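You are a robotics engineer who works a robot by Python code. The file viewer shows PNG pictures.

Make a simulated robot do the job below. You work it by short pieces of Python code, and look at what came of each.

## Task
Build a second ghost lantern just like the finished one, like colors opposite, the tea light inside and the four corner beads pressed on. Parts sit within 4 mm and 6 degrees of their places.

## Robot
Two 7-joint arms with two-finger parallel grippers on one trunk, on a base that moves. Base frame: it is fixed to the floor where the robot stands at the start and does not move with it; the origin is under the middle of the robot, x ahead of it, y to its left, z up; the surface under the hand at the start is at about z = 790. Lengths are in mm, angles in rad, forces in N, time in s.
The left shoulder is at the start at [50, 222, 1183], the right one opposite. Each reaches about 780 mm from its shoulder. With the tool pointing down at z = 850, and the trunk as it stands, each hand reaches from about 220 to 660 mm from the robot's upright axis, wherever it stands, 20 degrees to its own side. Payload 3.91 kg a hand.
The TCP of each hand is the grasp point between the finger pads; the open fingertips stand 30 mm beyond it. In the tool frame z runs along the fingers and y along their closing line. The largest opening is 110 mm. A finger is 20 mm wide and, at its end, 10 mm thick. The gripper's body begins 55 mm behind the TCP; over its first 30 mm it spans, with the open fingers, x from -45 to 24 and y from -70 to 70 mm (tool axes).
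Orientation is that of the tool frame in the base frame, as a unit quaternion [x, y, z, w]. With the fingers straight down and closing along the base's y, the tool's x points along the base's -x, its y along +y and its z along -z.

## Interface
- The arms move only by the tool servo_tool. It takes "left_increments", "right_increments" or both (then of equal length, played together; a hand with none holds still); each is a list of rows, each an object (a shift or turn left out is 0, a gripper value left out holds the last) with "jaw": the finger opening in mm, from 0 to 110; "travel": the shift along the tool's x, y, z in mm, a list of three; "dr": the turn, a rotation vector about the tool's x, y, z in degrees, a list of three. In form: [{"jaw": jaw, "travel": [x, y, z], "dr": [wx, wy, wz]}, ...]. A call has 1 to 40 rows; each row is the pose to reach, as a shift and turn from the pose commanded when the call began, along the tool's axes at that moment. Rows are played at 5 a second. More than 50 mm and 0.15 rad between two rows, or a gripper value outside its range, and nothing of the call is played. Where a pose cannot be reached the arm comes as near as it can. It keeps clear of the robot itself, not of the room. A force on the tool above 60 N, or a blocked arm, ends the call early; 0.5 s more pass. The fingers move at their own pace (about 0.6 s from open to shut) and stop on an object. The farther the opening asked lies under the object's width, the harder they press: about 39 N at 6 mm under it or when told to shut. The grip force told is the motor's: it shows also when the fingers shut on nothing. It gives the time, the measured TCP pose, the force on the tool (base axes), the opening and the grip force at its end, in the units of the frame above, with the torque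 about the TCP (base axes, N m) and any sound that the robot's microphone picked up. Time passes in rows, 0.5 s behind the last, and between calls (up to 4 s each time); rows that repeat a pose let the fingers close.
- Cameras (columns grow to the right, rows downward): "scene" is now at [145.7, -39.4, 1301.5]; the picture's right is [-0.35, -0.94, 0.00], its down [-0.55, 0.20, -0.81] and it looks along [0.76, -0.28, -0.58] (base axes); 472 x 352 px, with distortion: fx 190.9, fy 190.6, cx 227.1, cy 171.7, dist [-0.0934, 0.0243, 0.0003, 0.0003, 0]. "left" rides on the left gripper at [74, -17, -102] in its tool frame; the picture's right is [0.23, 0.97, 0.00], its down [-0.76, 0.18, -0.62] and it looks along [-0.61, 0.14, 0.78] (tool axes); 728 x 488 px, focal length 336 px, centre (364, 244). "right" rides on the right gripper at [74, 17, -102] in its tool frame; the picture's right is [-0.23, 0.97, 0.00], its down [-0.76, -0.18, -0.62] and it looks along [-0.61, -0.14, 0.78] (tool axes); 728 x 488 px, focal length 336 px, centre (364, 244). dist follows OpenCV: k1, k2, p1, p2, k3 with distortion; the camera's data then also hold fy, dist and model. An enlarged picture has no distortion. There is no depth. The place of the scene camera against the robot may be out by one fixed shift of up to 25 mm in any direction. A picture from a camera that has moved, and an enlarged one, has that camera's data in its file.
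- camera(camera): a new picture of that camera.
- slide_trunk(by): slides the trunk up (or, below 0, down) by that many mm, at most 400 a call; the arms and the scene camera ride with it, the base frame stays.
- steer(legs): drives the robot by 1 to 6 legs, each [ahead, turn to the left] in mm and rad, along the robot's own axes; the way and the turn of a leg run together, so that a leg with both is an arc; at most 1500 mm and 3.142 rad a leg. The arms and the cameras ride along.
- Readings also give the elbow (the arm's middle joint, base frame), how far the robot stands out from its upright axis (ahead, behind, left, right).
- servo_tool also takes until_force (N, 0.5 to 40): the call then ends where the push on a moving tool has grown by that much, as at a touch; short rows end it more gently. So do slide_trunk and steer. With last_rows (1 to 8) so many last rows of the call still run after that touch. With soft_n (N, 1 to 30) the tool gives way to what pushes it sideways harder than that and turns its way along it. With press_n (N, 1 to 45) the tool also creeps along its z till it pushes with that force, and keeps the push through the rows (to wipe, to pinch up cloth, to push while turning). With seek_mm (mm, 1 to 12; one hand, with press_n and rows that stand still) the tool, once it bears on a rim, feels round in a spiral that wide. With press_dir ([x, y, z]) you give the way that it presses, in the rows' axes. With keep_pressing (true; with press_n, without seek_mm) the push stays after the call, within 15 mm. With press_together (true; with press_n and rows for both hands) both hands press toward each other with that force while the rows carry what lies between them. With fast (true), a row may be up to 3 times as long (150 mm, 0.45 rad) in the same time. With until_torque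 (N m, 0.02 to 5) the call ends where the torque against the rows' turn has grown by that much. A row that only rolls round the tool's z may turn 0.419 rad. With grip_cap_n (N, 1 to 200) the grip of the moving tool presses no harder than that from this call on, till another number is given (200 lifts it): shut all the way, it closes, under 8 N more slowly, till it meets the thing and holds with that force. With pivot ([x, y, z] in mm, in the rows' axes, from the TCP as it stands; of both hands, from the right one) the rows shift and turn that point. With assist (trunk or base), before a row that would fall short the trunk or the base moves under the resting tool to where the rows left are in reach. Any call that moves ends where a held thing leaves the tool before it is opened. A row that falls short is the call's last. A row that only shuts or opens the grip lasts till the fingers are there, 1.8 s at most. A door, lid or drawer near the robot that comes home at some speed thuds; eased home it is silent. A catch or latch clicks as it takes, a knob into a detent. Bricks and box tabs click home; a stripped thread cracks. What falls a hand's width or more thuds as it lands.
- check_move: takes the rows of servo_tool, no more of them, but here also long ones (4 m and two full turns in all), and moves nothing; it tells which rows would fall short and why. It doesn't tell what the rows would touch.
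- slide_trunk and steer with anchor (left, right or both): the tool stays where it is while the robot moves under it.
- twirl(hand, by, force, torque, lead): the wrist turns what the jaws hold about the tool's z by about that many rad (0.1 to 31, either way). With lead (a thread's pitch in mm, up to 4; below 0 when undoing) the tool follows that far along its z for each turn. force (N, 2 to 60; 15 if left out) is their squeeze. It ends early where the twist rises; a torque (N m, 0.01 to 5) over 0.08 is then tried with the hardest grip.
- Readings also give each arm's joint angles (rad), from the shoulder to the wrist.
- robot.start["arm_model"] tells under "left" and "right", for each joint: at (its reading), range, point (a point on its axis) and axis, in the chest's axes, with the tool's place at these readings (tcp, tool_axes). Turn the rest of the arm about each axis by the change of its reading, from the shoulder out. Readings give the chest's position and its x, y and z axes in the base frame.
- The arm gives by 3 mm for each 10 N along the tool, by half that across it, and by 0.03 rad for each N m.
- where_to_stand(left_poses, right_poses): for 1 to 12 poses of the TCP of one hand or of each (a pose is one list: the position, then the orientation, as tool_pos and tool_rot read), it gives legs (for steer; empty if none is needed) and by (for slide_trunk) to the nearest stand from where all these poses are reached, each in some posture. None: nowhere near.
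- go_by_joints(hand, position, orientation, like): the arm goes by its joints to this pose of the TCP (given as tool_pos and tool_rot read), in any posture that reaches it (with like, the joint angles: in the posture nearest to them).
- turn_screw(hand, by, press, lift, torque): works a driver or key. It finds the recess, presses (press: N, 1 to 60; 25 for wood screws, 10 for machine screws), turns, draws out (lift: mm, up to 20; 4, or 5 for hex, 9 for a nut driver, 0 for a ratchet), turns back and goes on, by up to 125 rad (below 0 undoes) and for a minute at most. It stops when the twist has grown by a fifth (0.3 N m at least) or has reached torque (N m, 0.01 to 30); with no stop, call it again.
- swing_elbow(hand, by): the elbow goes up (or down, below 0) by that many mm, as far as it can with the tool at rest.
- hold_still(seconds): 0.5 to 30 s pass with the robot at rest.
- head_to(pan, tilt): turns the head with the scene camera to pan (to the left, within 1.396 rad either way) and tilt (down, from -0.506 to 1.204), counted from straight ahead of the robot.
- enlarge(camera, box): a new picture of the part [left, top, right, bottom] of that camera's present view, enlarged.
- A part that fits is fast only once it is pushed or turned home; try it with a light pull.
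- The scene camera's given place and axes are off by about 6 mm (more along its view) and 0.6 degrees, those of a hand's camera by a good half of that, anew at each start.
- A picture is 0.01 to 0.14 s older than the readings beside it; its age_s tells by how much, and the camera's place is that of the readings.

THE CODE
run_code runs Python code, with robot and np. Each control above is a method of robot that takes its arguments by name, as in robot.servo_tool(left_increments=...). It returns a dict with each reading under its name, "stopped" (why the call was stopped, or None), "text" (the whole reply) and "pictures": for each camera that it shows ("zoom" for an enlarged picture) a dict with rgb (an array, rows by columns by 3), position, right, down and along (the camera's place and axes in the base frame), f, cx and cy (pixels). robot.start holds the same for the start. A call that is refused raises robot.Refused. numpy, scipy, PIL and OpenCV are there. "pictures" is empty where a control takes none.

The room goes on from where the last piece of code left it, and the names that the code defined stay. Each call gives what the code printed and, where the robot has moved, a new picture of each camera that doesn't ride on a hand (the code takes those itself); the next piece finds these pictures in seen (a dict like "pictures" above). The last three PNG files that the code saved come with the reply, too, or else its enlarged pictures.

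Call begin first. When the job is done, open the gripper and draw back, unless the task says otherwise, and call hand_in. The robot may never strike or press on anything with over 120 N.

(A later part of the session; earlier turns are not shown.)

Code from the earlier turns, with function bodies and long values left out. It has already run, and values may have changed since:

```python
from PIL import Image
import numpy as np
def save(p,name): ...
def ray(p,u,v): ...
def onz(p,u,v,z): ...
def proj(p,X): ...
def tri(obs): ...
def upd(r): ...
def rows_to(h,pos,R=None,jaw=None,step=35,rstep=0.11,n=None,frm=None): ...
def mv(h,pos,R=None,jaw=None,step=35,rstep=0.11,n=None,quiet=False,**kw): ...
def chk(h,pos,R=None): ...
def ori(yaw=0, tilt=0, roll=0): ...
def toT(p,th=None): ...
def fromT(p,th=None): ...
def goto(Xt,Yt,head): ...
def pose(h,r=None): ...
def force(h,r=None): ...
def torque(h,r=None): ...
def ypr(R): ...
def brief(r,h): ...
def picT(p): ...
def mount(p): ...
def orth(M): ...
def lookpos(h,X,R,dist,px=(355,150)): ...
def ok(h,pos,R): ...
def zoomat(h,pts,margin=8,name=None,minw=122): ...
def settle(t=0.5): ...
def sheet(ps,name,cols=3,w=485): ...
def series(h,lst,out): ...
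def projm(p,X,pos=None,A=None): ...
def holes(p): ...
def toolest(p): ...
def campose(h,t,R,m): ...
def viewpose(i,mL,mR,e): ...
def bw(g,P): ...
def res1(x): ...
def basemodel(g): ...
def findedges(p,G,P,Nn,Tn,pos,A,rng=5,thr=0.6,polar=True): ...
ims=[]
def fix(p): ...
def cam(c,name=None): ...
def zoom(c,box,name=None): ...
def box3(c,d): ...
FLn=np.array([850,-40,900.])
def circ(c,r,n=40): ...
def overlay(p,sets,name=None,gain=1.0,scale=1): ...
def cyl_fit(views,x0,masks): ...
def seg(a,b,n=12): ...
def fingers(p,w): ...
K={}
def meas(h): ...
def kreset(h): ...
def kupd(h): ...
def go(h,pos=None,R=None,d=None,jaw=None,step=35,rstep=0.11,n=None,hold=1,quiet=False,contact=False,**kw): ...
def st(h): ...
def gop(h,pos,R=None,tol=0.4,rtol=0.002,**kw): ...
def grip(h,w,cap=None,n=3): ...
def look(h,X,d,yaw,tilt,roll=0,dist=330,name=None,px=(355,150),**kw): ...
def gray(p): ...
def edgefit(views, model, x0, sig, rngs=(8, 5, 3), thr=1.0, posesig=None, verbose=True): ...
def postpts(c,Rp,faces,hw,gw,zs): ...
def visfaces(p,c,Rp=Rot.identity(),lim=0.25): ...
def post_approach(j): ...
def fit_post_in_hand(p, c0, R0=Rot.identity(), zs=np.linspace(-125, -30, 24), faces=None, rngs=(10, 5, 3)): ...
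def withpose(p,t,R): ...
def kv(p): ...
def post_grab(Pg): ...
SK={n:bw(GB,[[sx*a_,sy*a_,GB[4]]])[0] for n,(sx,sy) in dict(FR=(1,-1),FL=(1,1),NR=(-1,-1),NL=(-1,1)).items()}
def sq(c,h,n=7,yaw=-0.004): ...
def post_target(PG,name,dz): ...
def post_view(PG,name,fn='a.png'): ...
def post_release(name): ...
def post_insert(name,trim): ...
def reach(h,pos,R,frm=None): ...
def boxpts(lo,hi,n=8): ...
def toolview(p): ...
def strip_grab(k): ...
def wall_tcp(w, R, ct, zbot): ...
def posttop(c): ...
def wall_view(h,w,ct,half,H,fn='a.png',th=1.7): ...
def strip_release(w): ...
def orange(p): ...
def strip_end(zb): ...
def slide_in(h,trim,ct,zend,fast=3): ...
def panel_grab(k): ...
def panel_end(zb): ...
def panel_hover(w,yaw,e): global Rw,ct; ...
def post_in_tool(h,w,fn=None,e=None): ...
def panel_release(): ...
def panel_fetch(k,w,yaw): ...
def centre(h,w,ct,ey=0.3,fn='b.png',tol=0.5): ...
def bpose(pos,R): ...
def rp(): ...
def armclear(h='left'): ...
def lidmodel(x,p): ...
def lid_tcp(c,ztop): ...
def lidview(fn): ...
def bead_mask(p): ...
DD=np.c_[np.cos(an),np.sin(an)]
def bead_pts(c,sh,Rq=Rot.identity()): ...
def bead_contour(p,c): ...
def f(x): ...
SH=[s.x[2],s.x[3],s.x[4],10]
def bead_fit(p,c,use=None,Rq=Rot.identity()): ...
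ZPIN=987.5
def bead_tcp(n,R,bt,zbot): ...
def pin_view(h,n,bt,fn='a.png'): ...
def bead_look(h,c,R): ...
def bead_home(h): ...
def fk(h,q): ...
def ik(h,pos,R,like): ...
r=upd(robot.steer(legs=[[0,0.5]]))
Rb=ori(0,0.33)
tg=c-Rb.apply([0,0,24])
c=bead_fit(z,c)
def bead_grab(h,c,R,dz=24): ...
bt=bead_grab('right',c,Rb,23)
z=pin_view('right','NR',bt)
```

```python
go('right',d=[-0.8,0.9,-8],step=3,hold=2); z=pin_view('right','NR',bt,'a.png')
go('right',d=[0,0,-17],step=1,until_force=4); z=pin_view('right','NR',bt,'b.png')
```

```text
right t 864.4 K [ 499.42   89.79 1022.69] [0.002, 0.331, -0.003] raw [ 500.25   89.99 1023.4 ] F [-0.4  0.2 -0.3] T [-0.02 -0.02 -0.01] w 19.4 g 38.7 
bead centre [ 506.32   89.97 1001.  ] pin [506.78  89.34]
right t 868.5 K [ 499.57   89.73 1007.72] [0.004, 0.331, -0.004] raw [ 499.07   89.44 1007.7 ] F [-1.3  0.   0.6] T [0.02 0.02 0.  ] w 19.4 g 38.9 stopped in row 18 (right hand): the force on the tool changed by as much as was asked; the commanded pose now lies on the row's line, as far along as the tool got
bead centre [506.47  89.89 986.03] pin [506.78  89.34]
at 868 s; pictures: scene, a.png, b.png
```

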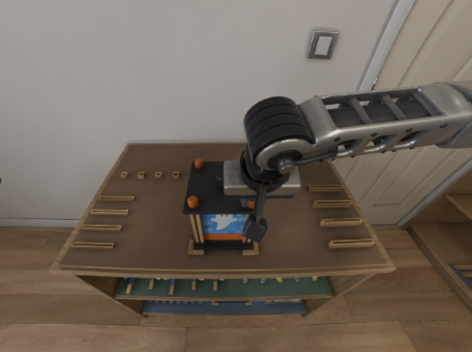

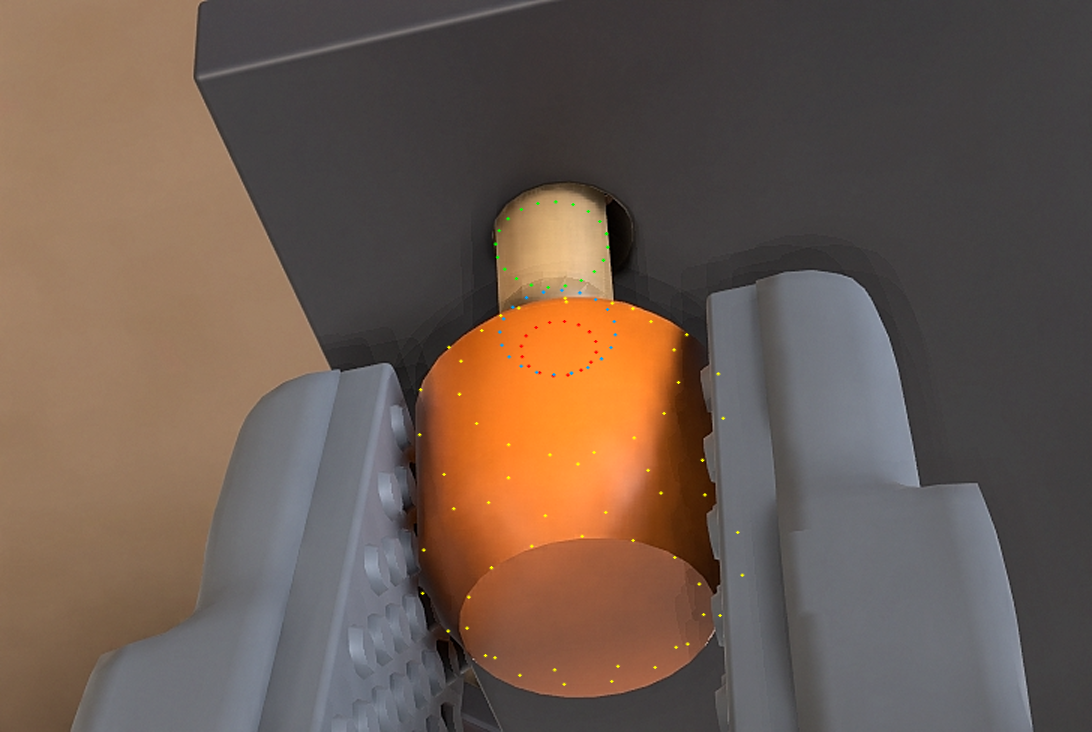

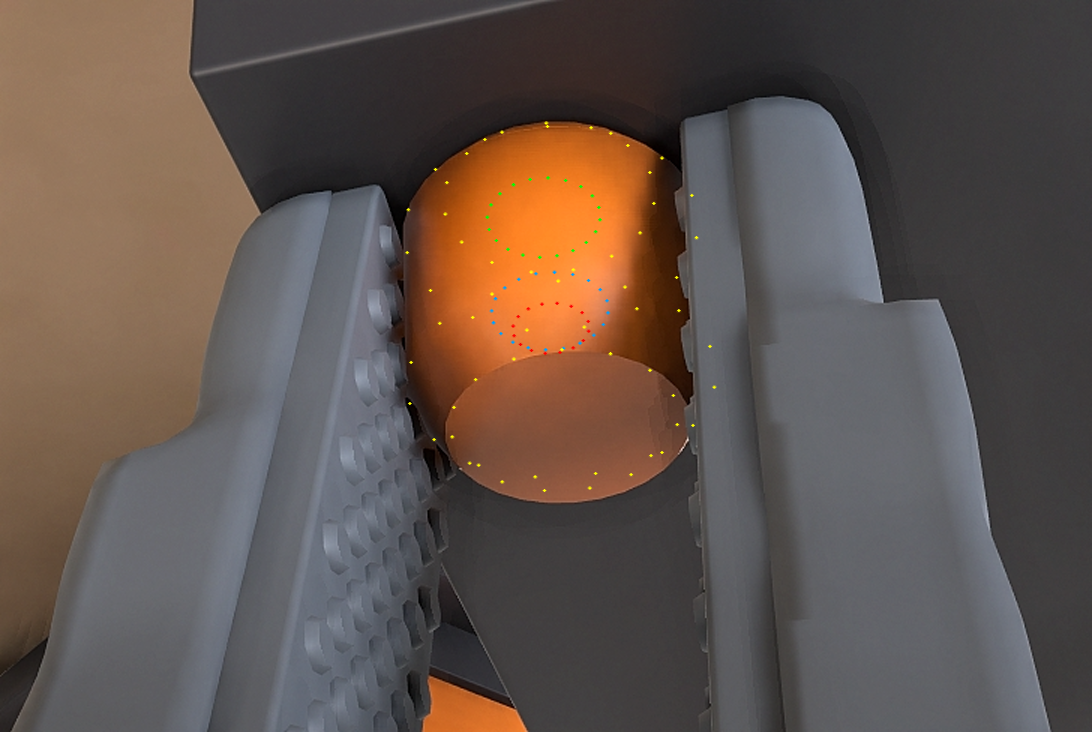

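```python
r=go('right',d=[0,0,-5],n=4,hold=2,contact=True); print(r['text'])
go('right',d=[0,0,5],n=2,hold=1,contact=True)
```

```text
right t 869.7 K [ 499.57   89.73 1002.72] [0.004, 0.331, -0.004] raw [ 498.99   91.34 1007.7 ] F [-0.4 -1.  11.1] T [-0.01  0.01 -0.01] w 19.4 g 39.3 
time: 869.7
left_tool_pos: [548.2, 332.0, 1151.0]
left_tool_rot: [-0.067, 0.996, 0.002, 0.059]
left_contact_force: [0.0, -0.4, 0.5]
left_mean force: [-0.25, 0.15, 0.09]
left_ft_torque: [0.03, 0.01, -0.03]
left_width: 110.1
left_grip_force: 0.0
left_joint angles: [-0.323, 1.714, 0.799, 2.248, -1.271, 1.798, -1.929]
left_elbow: [389.0, 568.6, 1252.6]
right_tool_pos: [499.0, -91.3, 1007.7]
right_tool_rot: [0.176, 0.97, -0.032, 0.164]
right_contact_force: [-0.7, -0.8, 11.1]
right_mean force: [-0.94, -1.26, 10.69]
right_ft_torque: [-0.01, 0.01, -0.01]
right_width: 19.4
right_grip_force: 39.3
right_joint angles: [1.611, 0.571, -1.681, 2.183, -1.927, 1.522, -1.443]
right_elbow: [351.7, -341.0, 1217.0]
right joints allow a turn about the tool's z of: [4.712, -1.571]
trunk travel left (down, up): [-447.0, 36.0]
robot x, y, heading: [157.3, 99.9, -0.297]
stands out: [405.0, 293.0, 581.0, 426.0]
chest position: [156.7, 99.5, 1204.2]
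chest axes: [[0.9566, -0.2912, 0.0007], [0.2912, 0.9566, 0.0], [-0.0007, 0.0002, 1.0]]
head pan, tilt: [-0.068, 0.75]
right t 870.4 K [ 499.57   89.73 1007.72] [0.004, 0.331, -0.004] raw [ 497.93   89.33 1006.8 ] F [-0.   0.3  0.1] T [ 0.01 -0.03  0.02] w 19.4 g 39.6
at 870 s; pictures: scene
```

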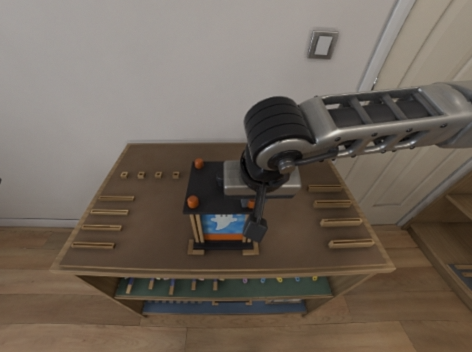

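```python
grip('right',46); go('right',d=[0,0,30],step=10,quiet=True); go('right',d=[0,0,25],quiet=True)
cN=np.array([SK['NR'][0],SK['NR'][1],987.3])
z=kv(zoomat('right',box3(cN,np.array([20,20,17])),margin=2,minw=50)); overlay(z,[bead_pts(cN,SH)[::4]],'a.png',gain=1.3)
Rv=ori(0,0)
go('right',[cN[0],cN[1],1050],Rv,quiet=True); grip('right',0,cap=20)
gop('right',[cN[0]-0.3,cN[1]+0.3,1035],Rv,step=5)
z=kv(zoomat('right',box3(cN+[0,0,6],np.array([20,20,20])),margin=2,minw=50)); overlay(z,[bead_pts(cN,SH)[::4]],'b.png',gain=1.3)
r=go('right',d=[0,0,-14],step=1,until_force=5)
```

```text
right t 871.4 K [ 499.57   89.73 1007.72] [0.004, 0.331, -0.004] raw [ 497.88   89.2  1006.9 ] F [-0.4 -0.  -0.3] T [-0.    0.03  0.  ] w 46.6 g 0.0 
right t 876.9 K [ 507.24   89.76 1050.02] [-0.0, 0.002, -0.003] raw [ 506.91   89.63 1050.1 ] F [-0.   0.3  0.3] T [ 0.01  0.01 -0.01] w 0.0 g 0.1 
right t 878.8 K [ 506.4    89.7  1034.93] [-0.001, 0.001, -0.001] raw [ 506.53   90.34 1035.3 ] F [ 0.1  0.  -0.1] T [-0.01  0.04  0.  ] w 0.0 g 0.0 
right t 882.0 K [ 505.8    89.15 1026.  ] [0.0, 0.001, -0.003] raw [ 505.69   88.63 1026.  ] F [-0.1 -0.4  0.8] T [-0.02  0.02  0.03] w 0.0 g 0.0 stopped in row 13 (right hand): the force on the tool changed by as much as was asked; the commanded pose now lies on the row's line, as far along as the tool got heard: snap
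at 882 s; pictures: scene, a.png, b.png
```

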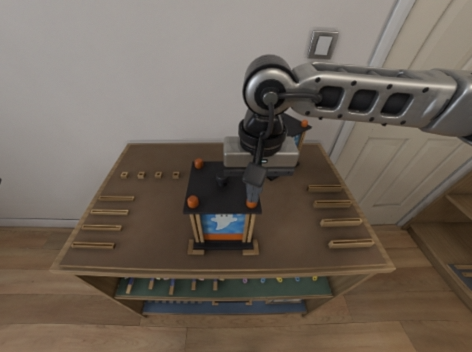

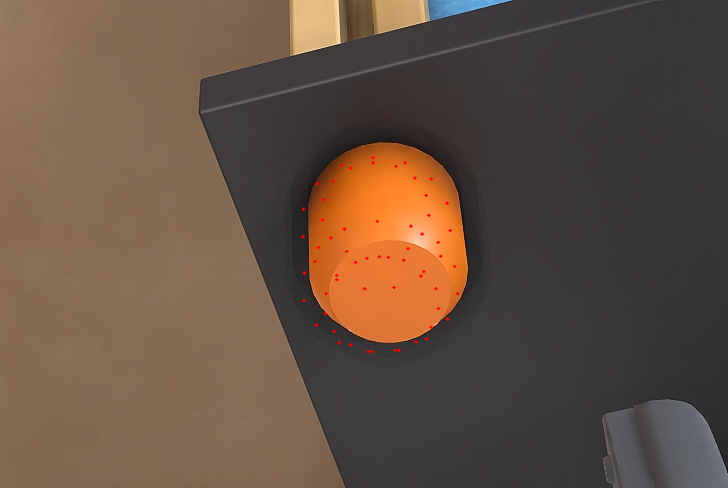

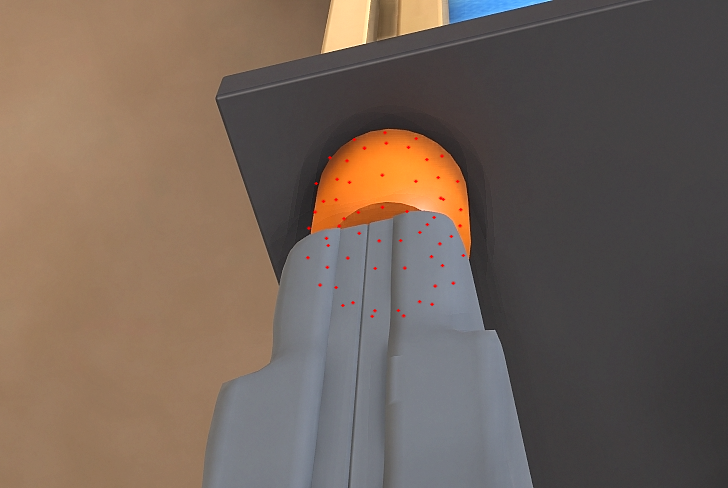

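```python
go('right',d=[0,0,-4],n=2,hold=2,contact=True); go('right',d=[0,0,34],step=8,quiet=True)
for n in ('FR','FL','NL'):
    s=SK[n]; go('right',[s[0],s[1],1062],Rv,quiet=True); gop('right',[s[0]-0.3,s[1],1034],Rv,step=8,tol=0.7)
    go('right',d=[0,0,-13],step=1,until_force=5); print(n,'top at',K['right']['t'][2]-30)
    go('right',d=[0,0,-4],n=2,hold=2,contact=True); go('right',d=[0,0,38],step=8,quiet=True)
go('right',[480,80,1140],jaw=110,quiet=True)
```

```text
right t 882.8 K [ 505.8    89.15 1022.  ] [0.0, 0.001, -0.003] raw [ 505.54   89.   1025.9 ] F [ 0.3 -1.1  9.1] T [-0.05  0.05  0.02] w 0.0 g 0.0 
right t 887.9 K [ 626.89   88.89 1034.37] [0.001, 0.001, -0.001] raw [ 626.63   88.34 1035.5 ] F [0.5 0.5 0.8] T [ 0.02 -0.02 -0.06] w 0.0 g 0.0 
right t 890.7 K [ 627.19   89.09 1025.59] [0.004, 0.001, -0.004] raw [ 626.69   89.86 1025.2 ] F [0.1 0.1 1.9] T [-0.01  0.02 -0.02] w 0.0 g 0.0 stopped in row 11 (right hand): the force on the tool changed by as much as was asked; the commanded pose now lies on the row's line, as far along as the tool got
FR top at 995.5908911832553
right t 891.5 K [ 627.19   89.09 1021.59] [0.004, 0.001, -0.004] raw [ 626.68   90.18 1025.1 ] F [ 0.6 -0.8  8.3] T [-0.02  0.02 -0.03] w 0.0 g 0.1 
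right t 897.0 K [ 627.2   208.83 1033.84] [0.001, -0.0, 0.002] raw [ 627.57  207.82 1032.6 ] F [ 0.2  0.2 -0.5] T [ 0.   -0.01  0.01] w 0.0 g 0.0 
right t 900.0 K [ 626.25  207.87 1026.67] [0.004, -0.0, 0.005] raw [ 626.17  207.29 1027.4 ] F [ 0.1 -0.6  0.1] T [-0.02 -0.01  0.02] w 0.0 g 0.1 stopped in row 12 (right hand): the force on the tool changed by as much as was asked; the commanded pose now lies on the row's line, as far along as the tool got
FL top at 996.6722429922761
right t 900.8 K [ 626.25  207.87 1022.67] [0.004, -0.0, 0.005] raw [ 626.06  207.57 1027.3 ] F [-0.4 -0.8  9.6] T [-0.01 -0.    0.  ] w 0.0 g 0.2 
right t 906.7 K [ 507.28  209.46 1033.91] [0.001, -0.001, 0.0] raw [ 508.13  209.53 1033.4 ] F [0.5 0.6 0.4] T [-0.01  0.01 -0.01] w 0.0 g 0.0 
right t 909.5 K [ 507.35  209.46 1026.12] [0.005, -0.001, 0.001] raw [ 507.48  209.82 1026.1 ] F [-1.1 -0.7  0.1] T [0.01 0.   0.01] w 0.0 g 0.0 stopped in row 11 (right hand): the force on the tool changed by as much as was asked; the commanded pose now lies on the row's line, as far along as the tool got
NL top at 996.1173313031184
right t 910.3 K [ 507.35  209.46 1022.12] [0.005, -0.001, 0.001] raw [ 507.41  210.01 1026.  ] F [0.  0.  5.8] T [-0.01 -0.   -0.02] w 0.0 g 0.3
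at 913 s; pictures: scene
```

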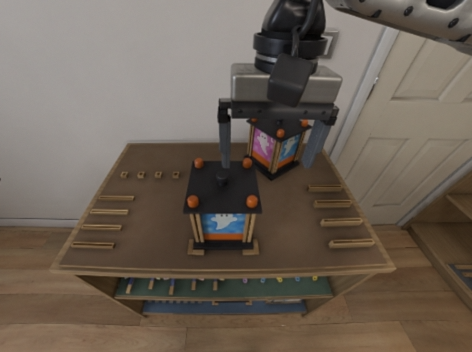

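```python
C=np.array([567,149,905.])
E1=kv(look('right',C,[80,80,100],0.65,0.65,dist=400,px=(373,140)))
go('right',[430,-60,1150],ori(0,0.3),quiet=True)
E3=kv(look('right',FLn,[90,90,100],0.35,0.6,dist=400))
im3=overlay(E3,[bead_pts(c_,SH)[::8] for c_ in ([767.3,-25.1,987.1],[866.5,43.5,987.3],[835.8,-124.5,987.6])])
go('right',[400,-130,1150],ori(0,0),quiet=True)
try:
    E2=kv(look('left',C,[80,80,100],-0.6,0.45,roll=-0.3,dist=470,px=(355,140)))
except RuntimeError as e:
    print(e); E2=None
go('left',[400,480,1150],ori(0.3,0),quiet=True)
ims=[np.rot90(overlay(E1,[sq([567.1,149.2,977.3],80,n=12)],gain=1.2),2).copy(),np.rot90(im3,2).copy()]+([np.rot90(overlay(E2,[sq([567.1,149.2,977.3],80,n=12)],gain=1.3),2).copy()] if E2 else [])
sheet(ims,'a.png',cols=2,w=728)
settle(); z=zoom('scene',[165,100,325,270]); Image.fromarray(z['rgb']).resize((1180,880),Image.BICUBIC).save('b.png')
```

```text
Traceback (most recent call last):
  File "code102", line 3, in <module>
    E1=kv(look('right',C,[80,80,100],0.65,0.65,dist=400,px=(373,140)))
          ~~~~^^^^^^^^^^^^^^^^^^^^^^^^^^^^^^^^^^^^^^^^^^^^^^^^^^^^^^^
  File "code36", line 8, in look
    go(h,pos,R,hold=2,**kw)
    ~~^^^^^^^^^^^^^^^^^^^^^
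  File "code32", line 19, in go
    if 'every row' not in c['text']: raise RuntimeError(c['text'])
                                     ^^^^^^^^^^^^^^^^^^^^^^^^^^^^^
RuntimeError: right hand would fall short: row 6, 7, 8, 9, 10, 11 (row 6: joint 4 at its end (1 is at the shoulder); short by 13.0 mm and 0.087 rad; the last pose is in reach with the trunk moved by -200.0 mm; with assist the robot looks for a place from which the rows are in reach)
at 913 s; pictures: scene
```

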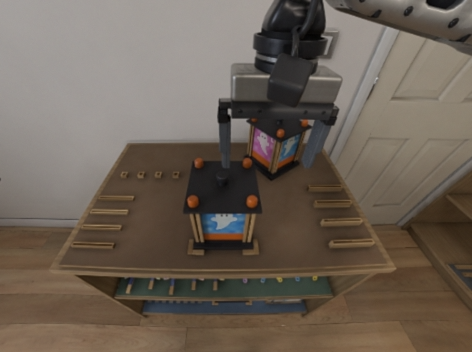

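```python
ims=[]
def trylook(h,X,d,yaw,tilt,roll,dist,px):
    R=ori(yaw,tilt,roll); pos=lookpos(h,X,R,dist,px); print(pos)
    if pos[2]<1065: return None
    try: return kv(look(h,X,d,yaw,tilt,roll,dist=dist,px=px))
    except RuntimeError as e: print(str(e)[:90]); return None
E1=trylook('right',C,[80,80,100],0.0,0.05,0.75,430,(373,140))
if E1: ims.append(np.rot90(overlay(E1,[sq([567.1,149.2,977.3],80,n=12)],gain=1.2),2).copy())
go('right',[560,-100,1130],ori(0.2,0.4),quiet=True)
E3=trylook('right',FLn,[90,90,100],0.35,0.6,0,400,(355,150))
if E3: ims.append(np.rot90(overlay(E3,[bead_pts(c_,SH)[::8] for c_ in ([767.3,-25.1,987.1],[866.5,43.5,987.3],[835.8,-124.5,987.6])]),2).copy())
go('right',[420,-150,1150],ori(0,0),quiet=True)
E2=trylook('left',C,[80,80,100],0.0,0.05,-0.75,440,(355,140))
if E2: ims.append(np.rot90(overlay(E2,[sq([567.1,149.2,977.3],80,n=12)],gain=1.3),2).copy())
go('left',[420,490,1150],ori(0.3,0),quiet=True)
sheet(ims,'a.png',cols=2,w=728)
settle(); z=zoom('scene',[165,100,325,270]); Image.fromarray(z['rgb']).resize((1180,880),Image.BICUBIC).save('b.png')
```

```text
[ 471.6   -46.04 1125.12]
right t 915.2 K [ 470.76  -45.97 1126.48] [0.005, 0.054, 0.751] raw [ 470.67  -46.21 1126.1 ] F [ 0.1 -0.4  0.5] T [ 0.01 -0.02  0.01] w 110.1 g 0.0 
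[ 640.99  -86.56 1077.47]
right t 918.6 K [ 640.91  -86.01 1078.66] [0.348, 0.602, -0.006] raw [ 640.4   -85.55 1079.  ] F [-0.8  0.  -0.2] T [ 0.04  0.03 -0.01] w 110.1 g 0.1 
[ 467.54  349.84 1132.19]
left t 923.1 K [ 469.77  349.25 1131.79] [0.001, 0.05, -0.748] raw [ 468.79  350.11 1131.  ] F [-0.7  0.8  0.8] T [-0.02 -0.02 -0.04] w 110.1 g 0.0
at 926 s; pictures: scene, a.png, b.png
```

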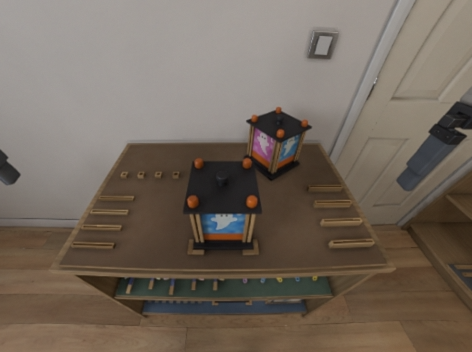

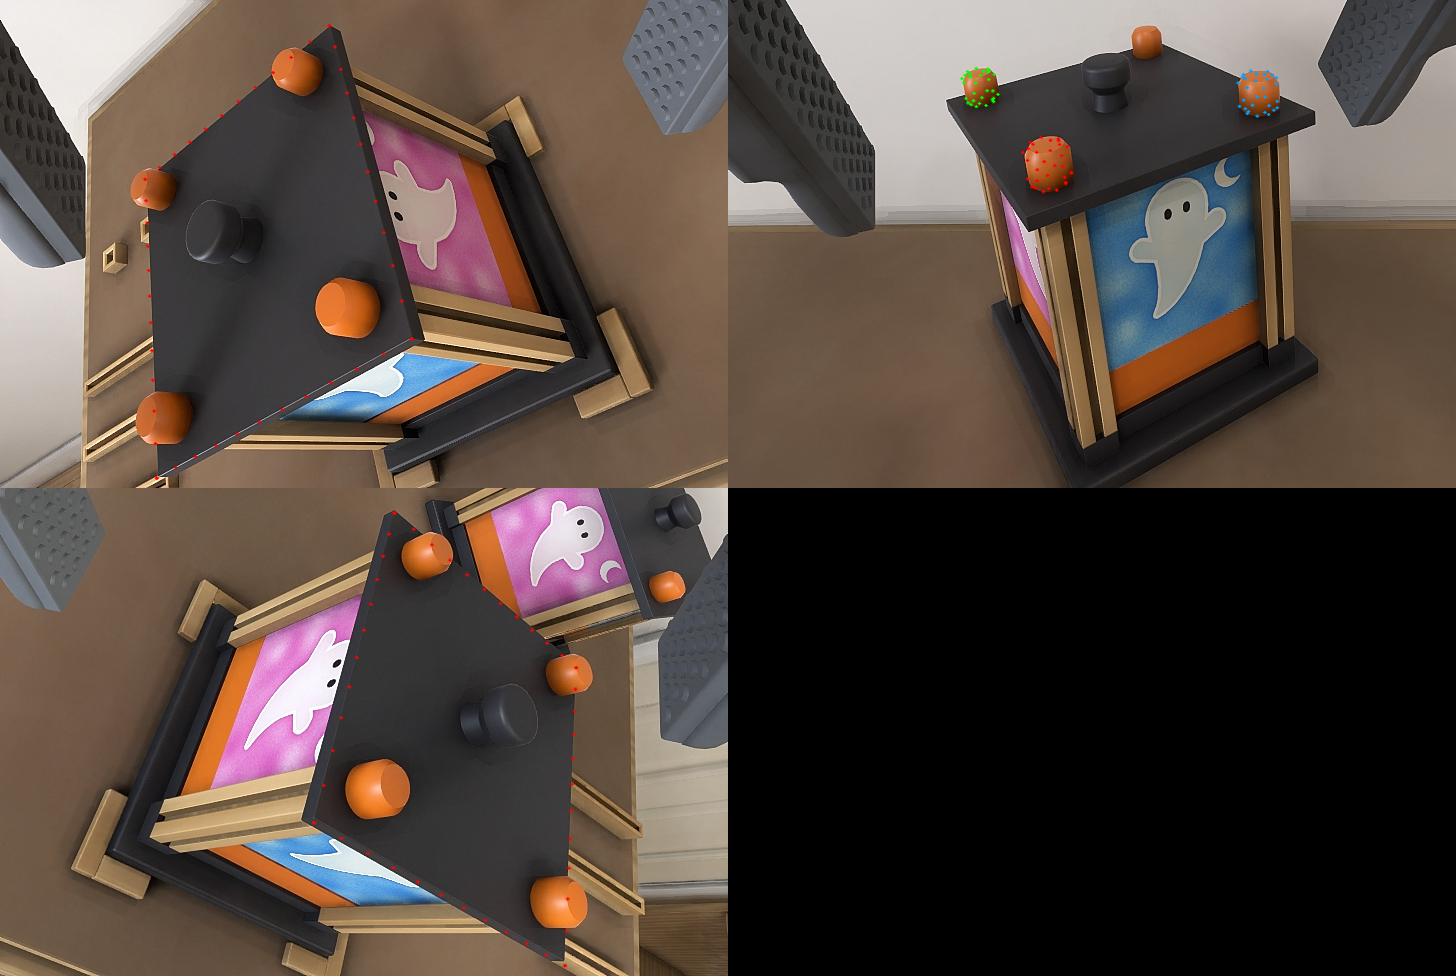

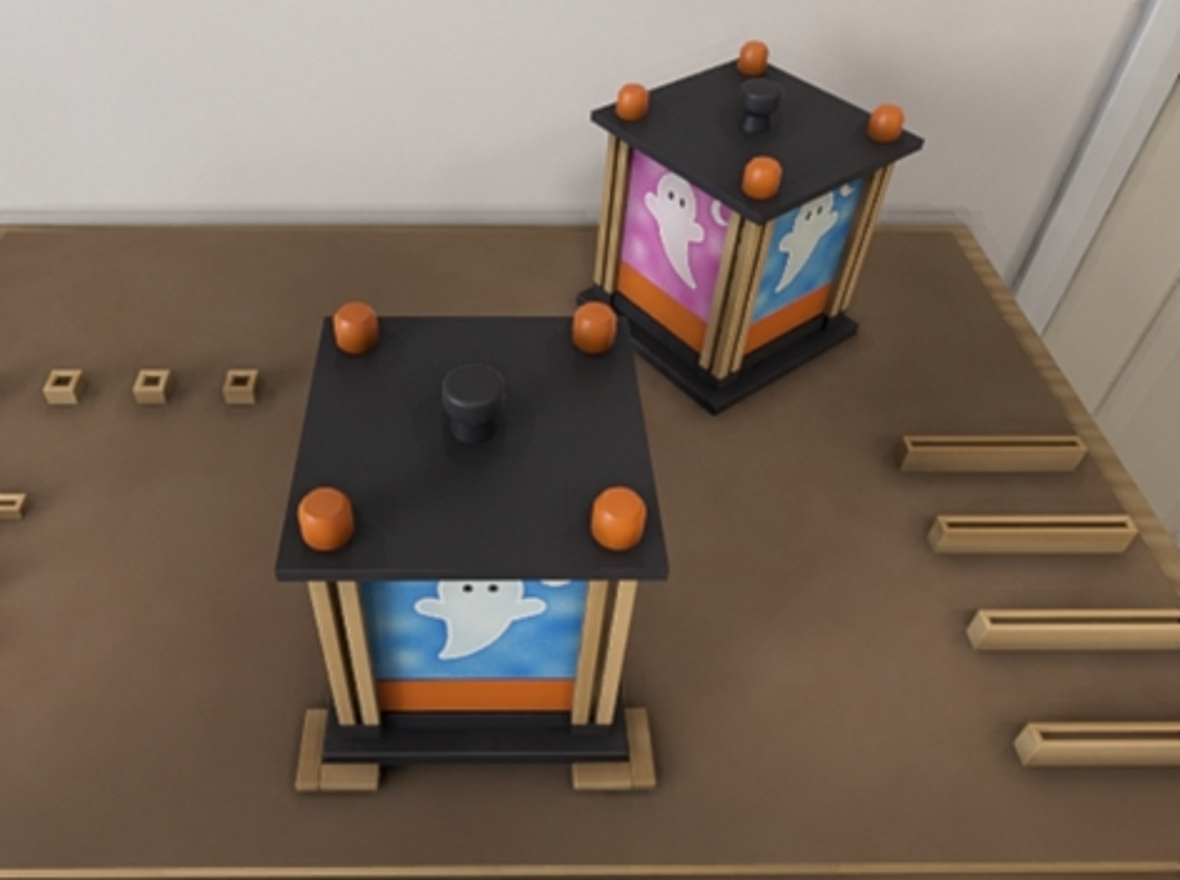

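Request:
hand_in()

```text
Handed in.
```

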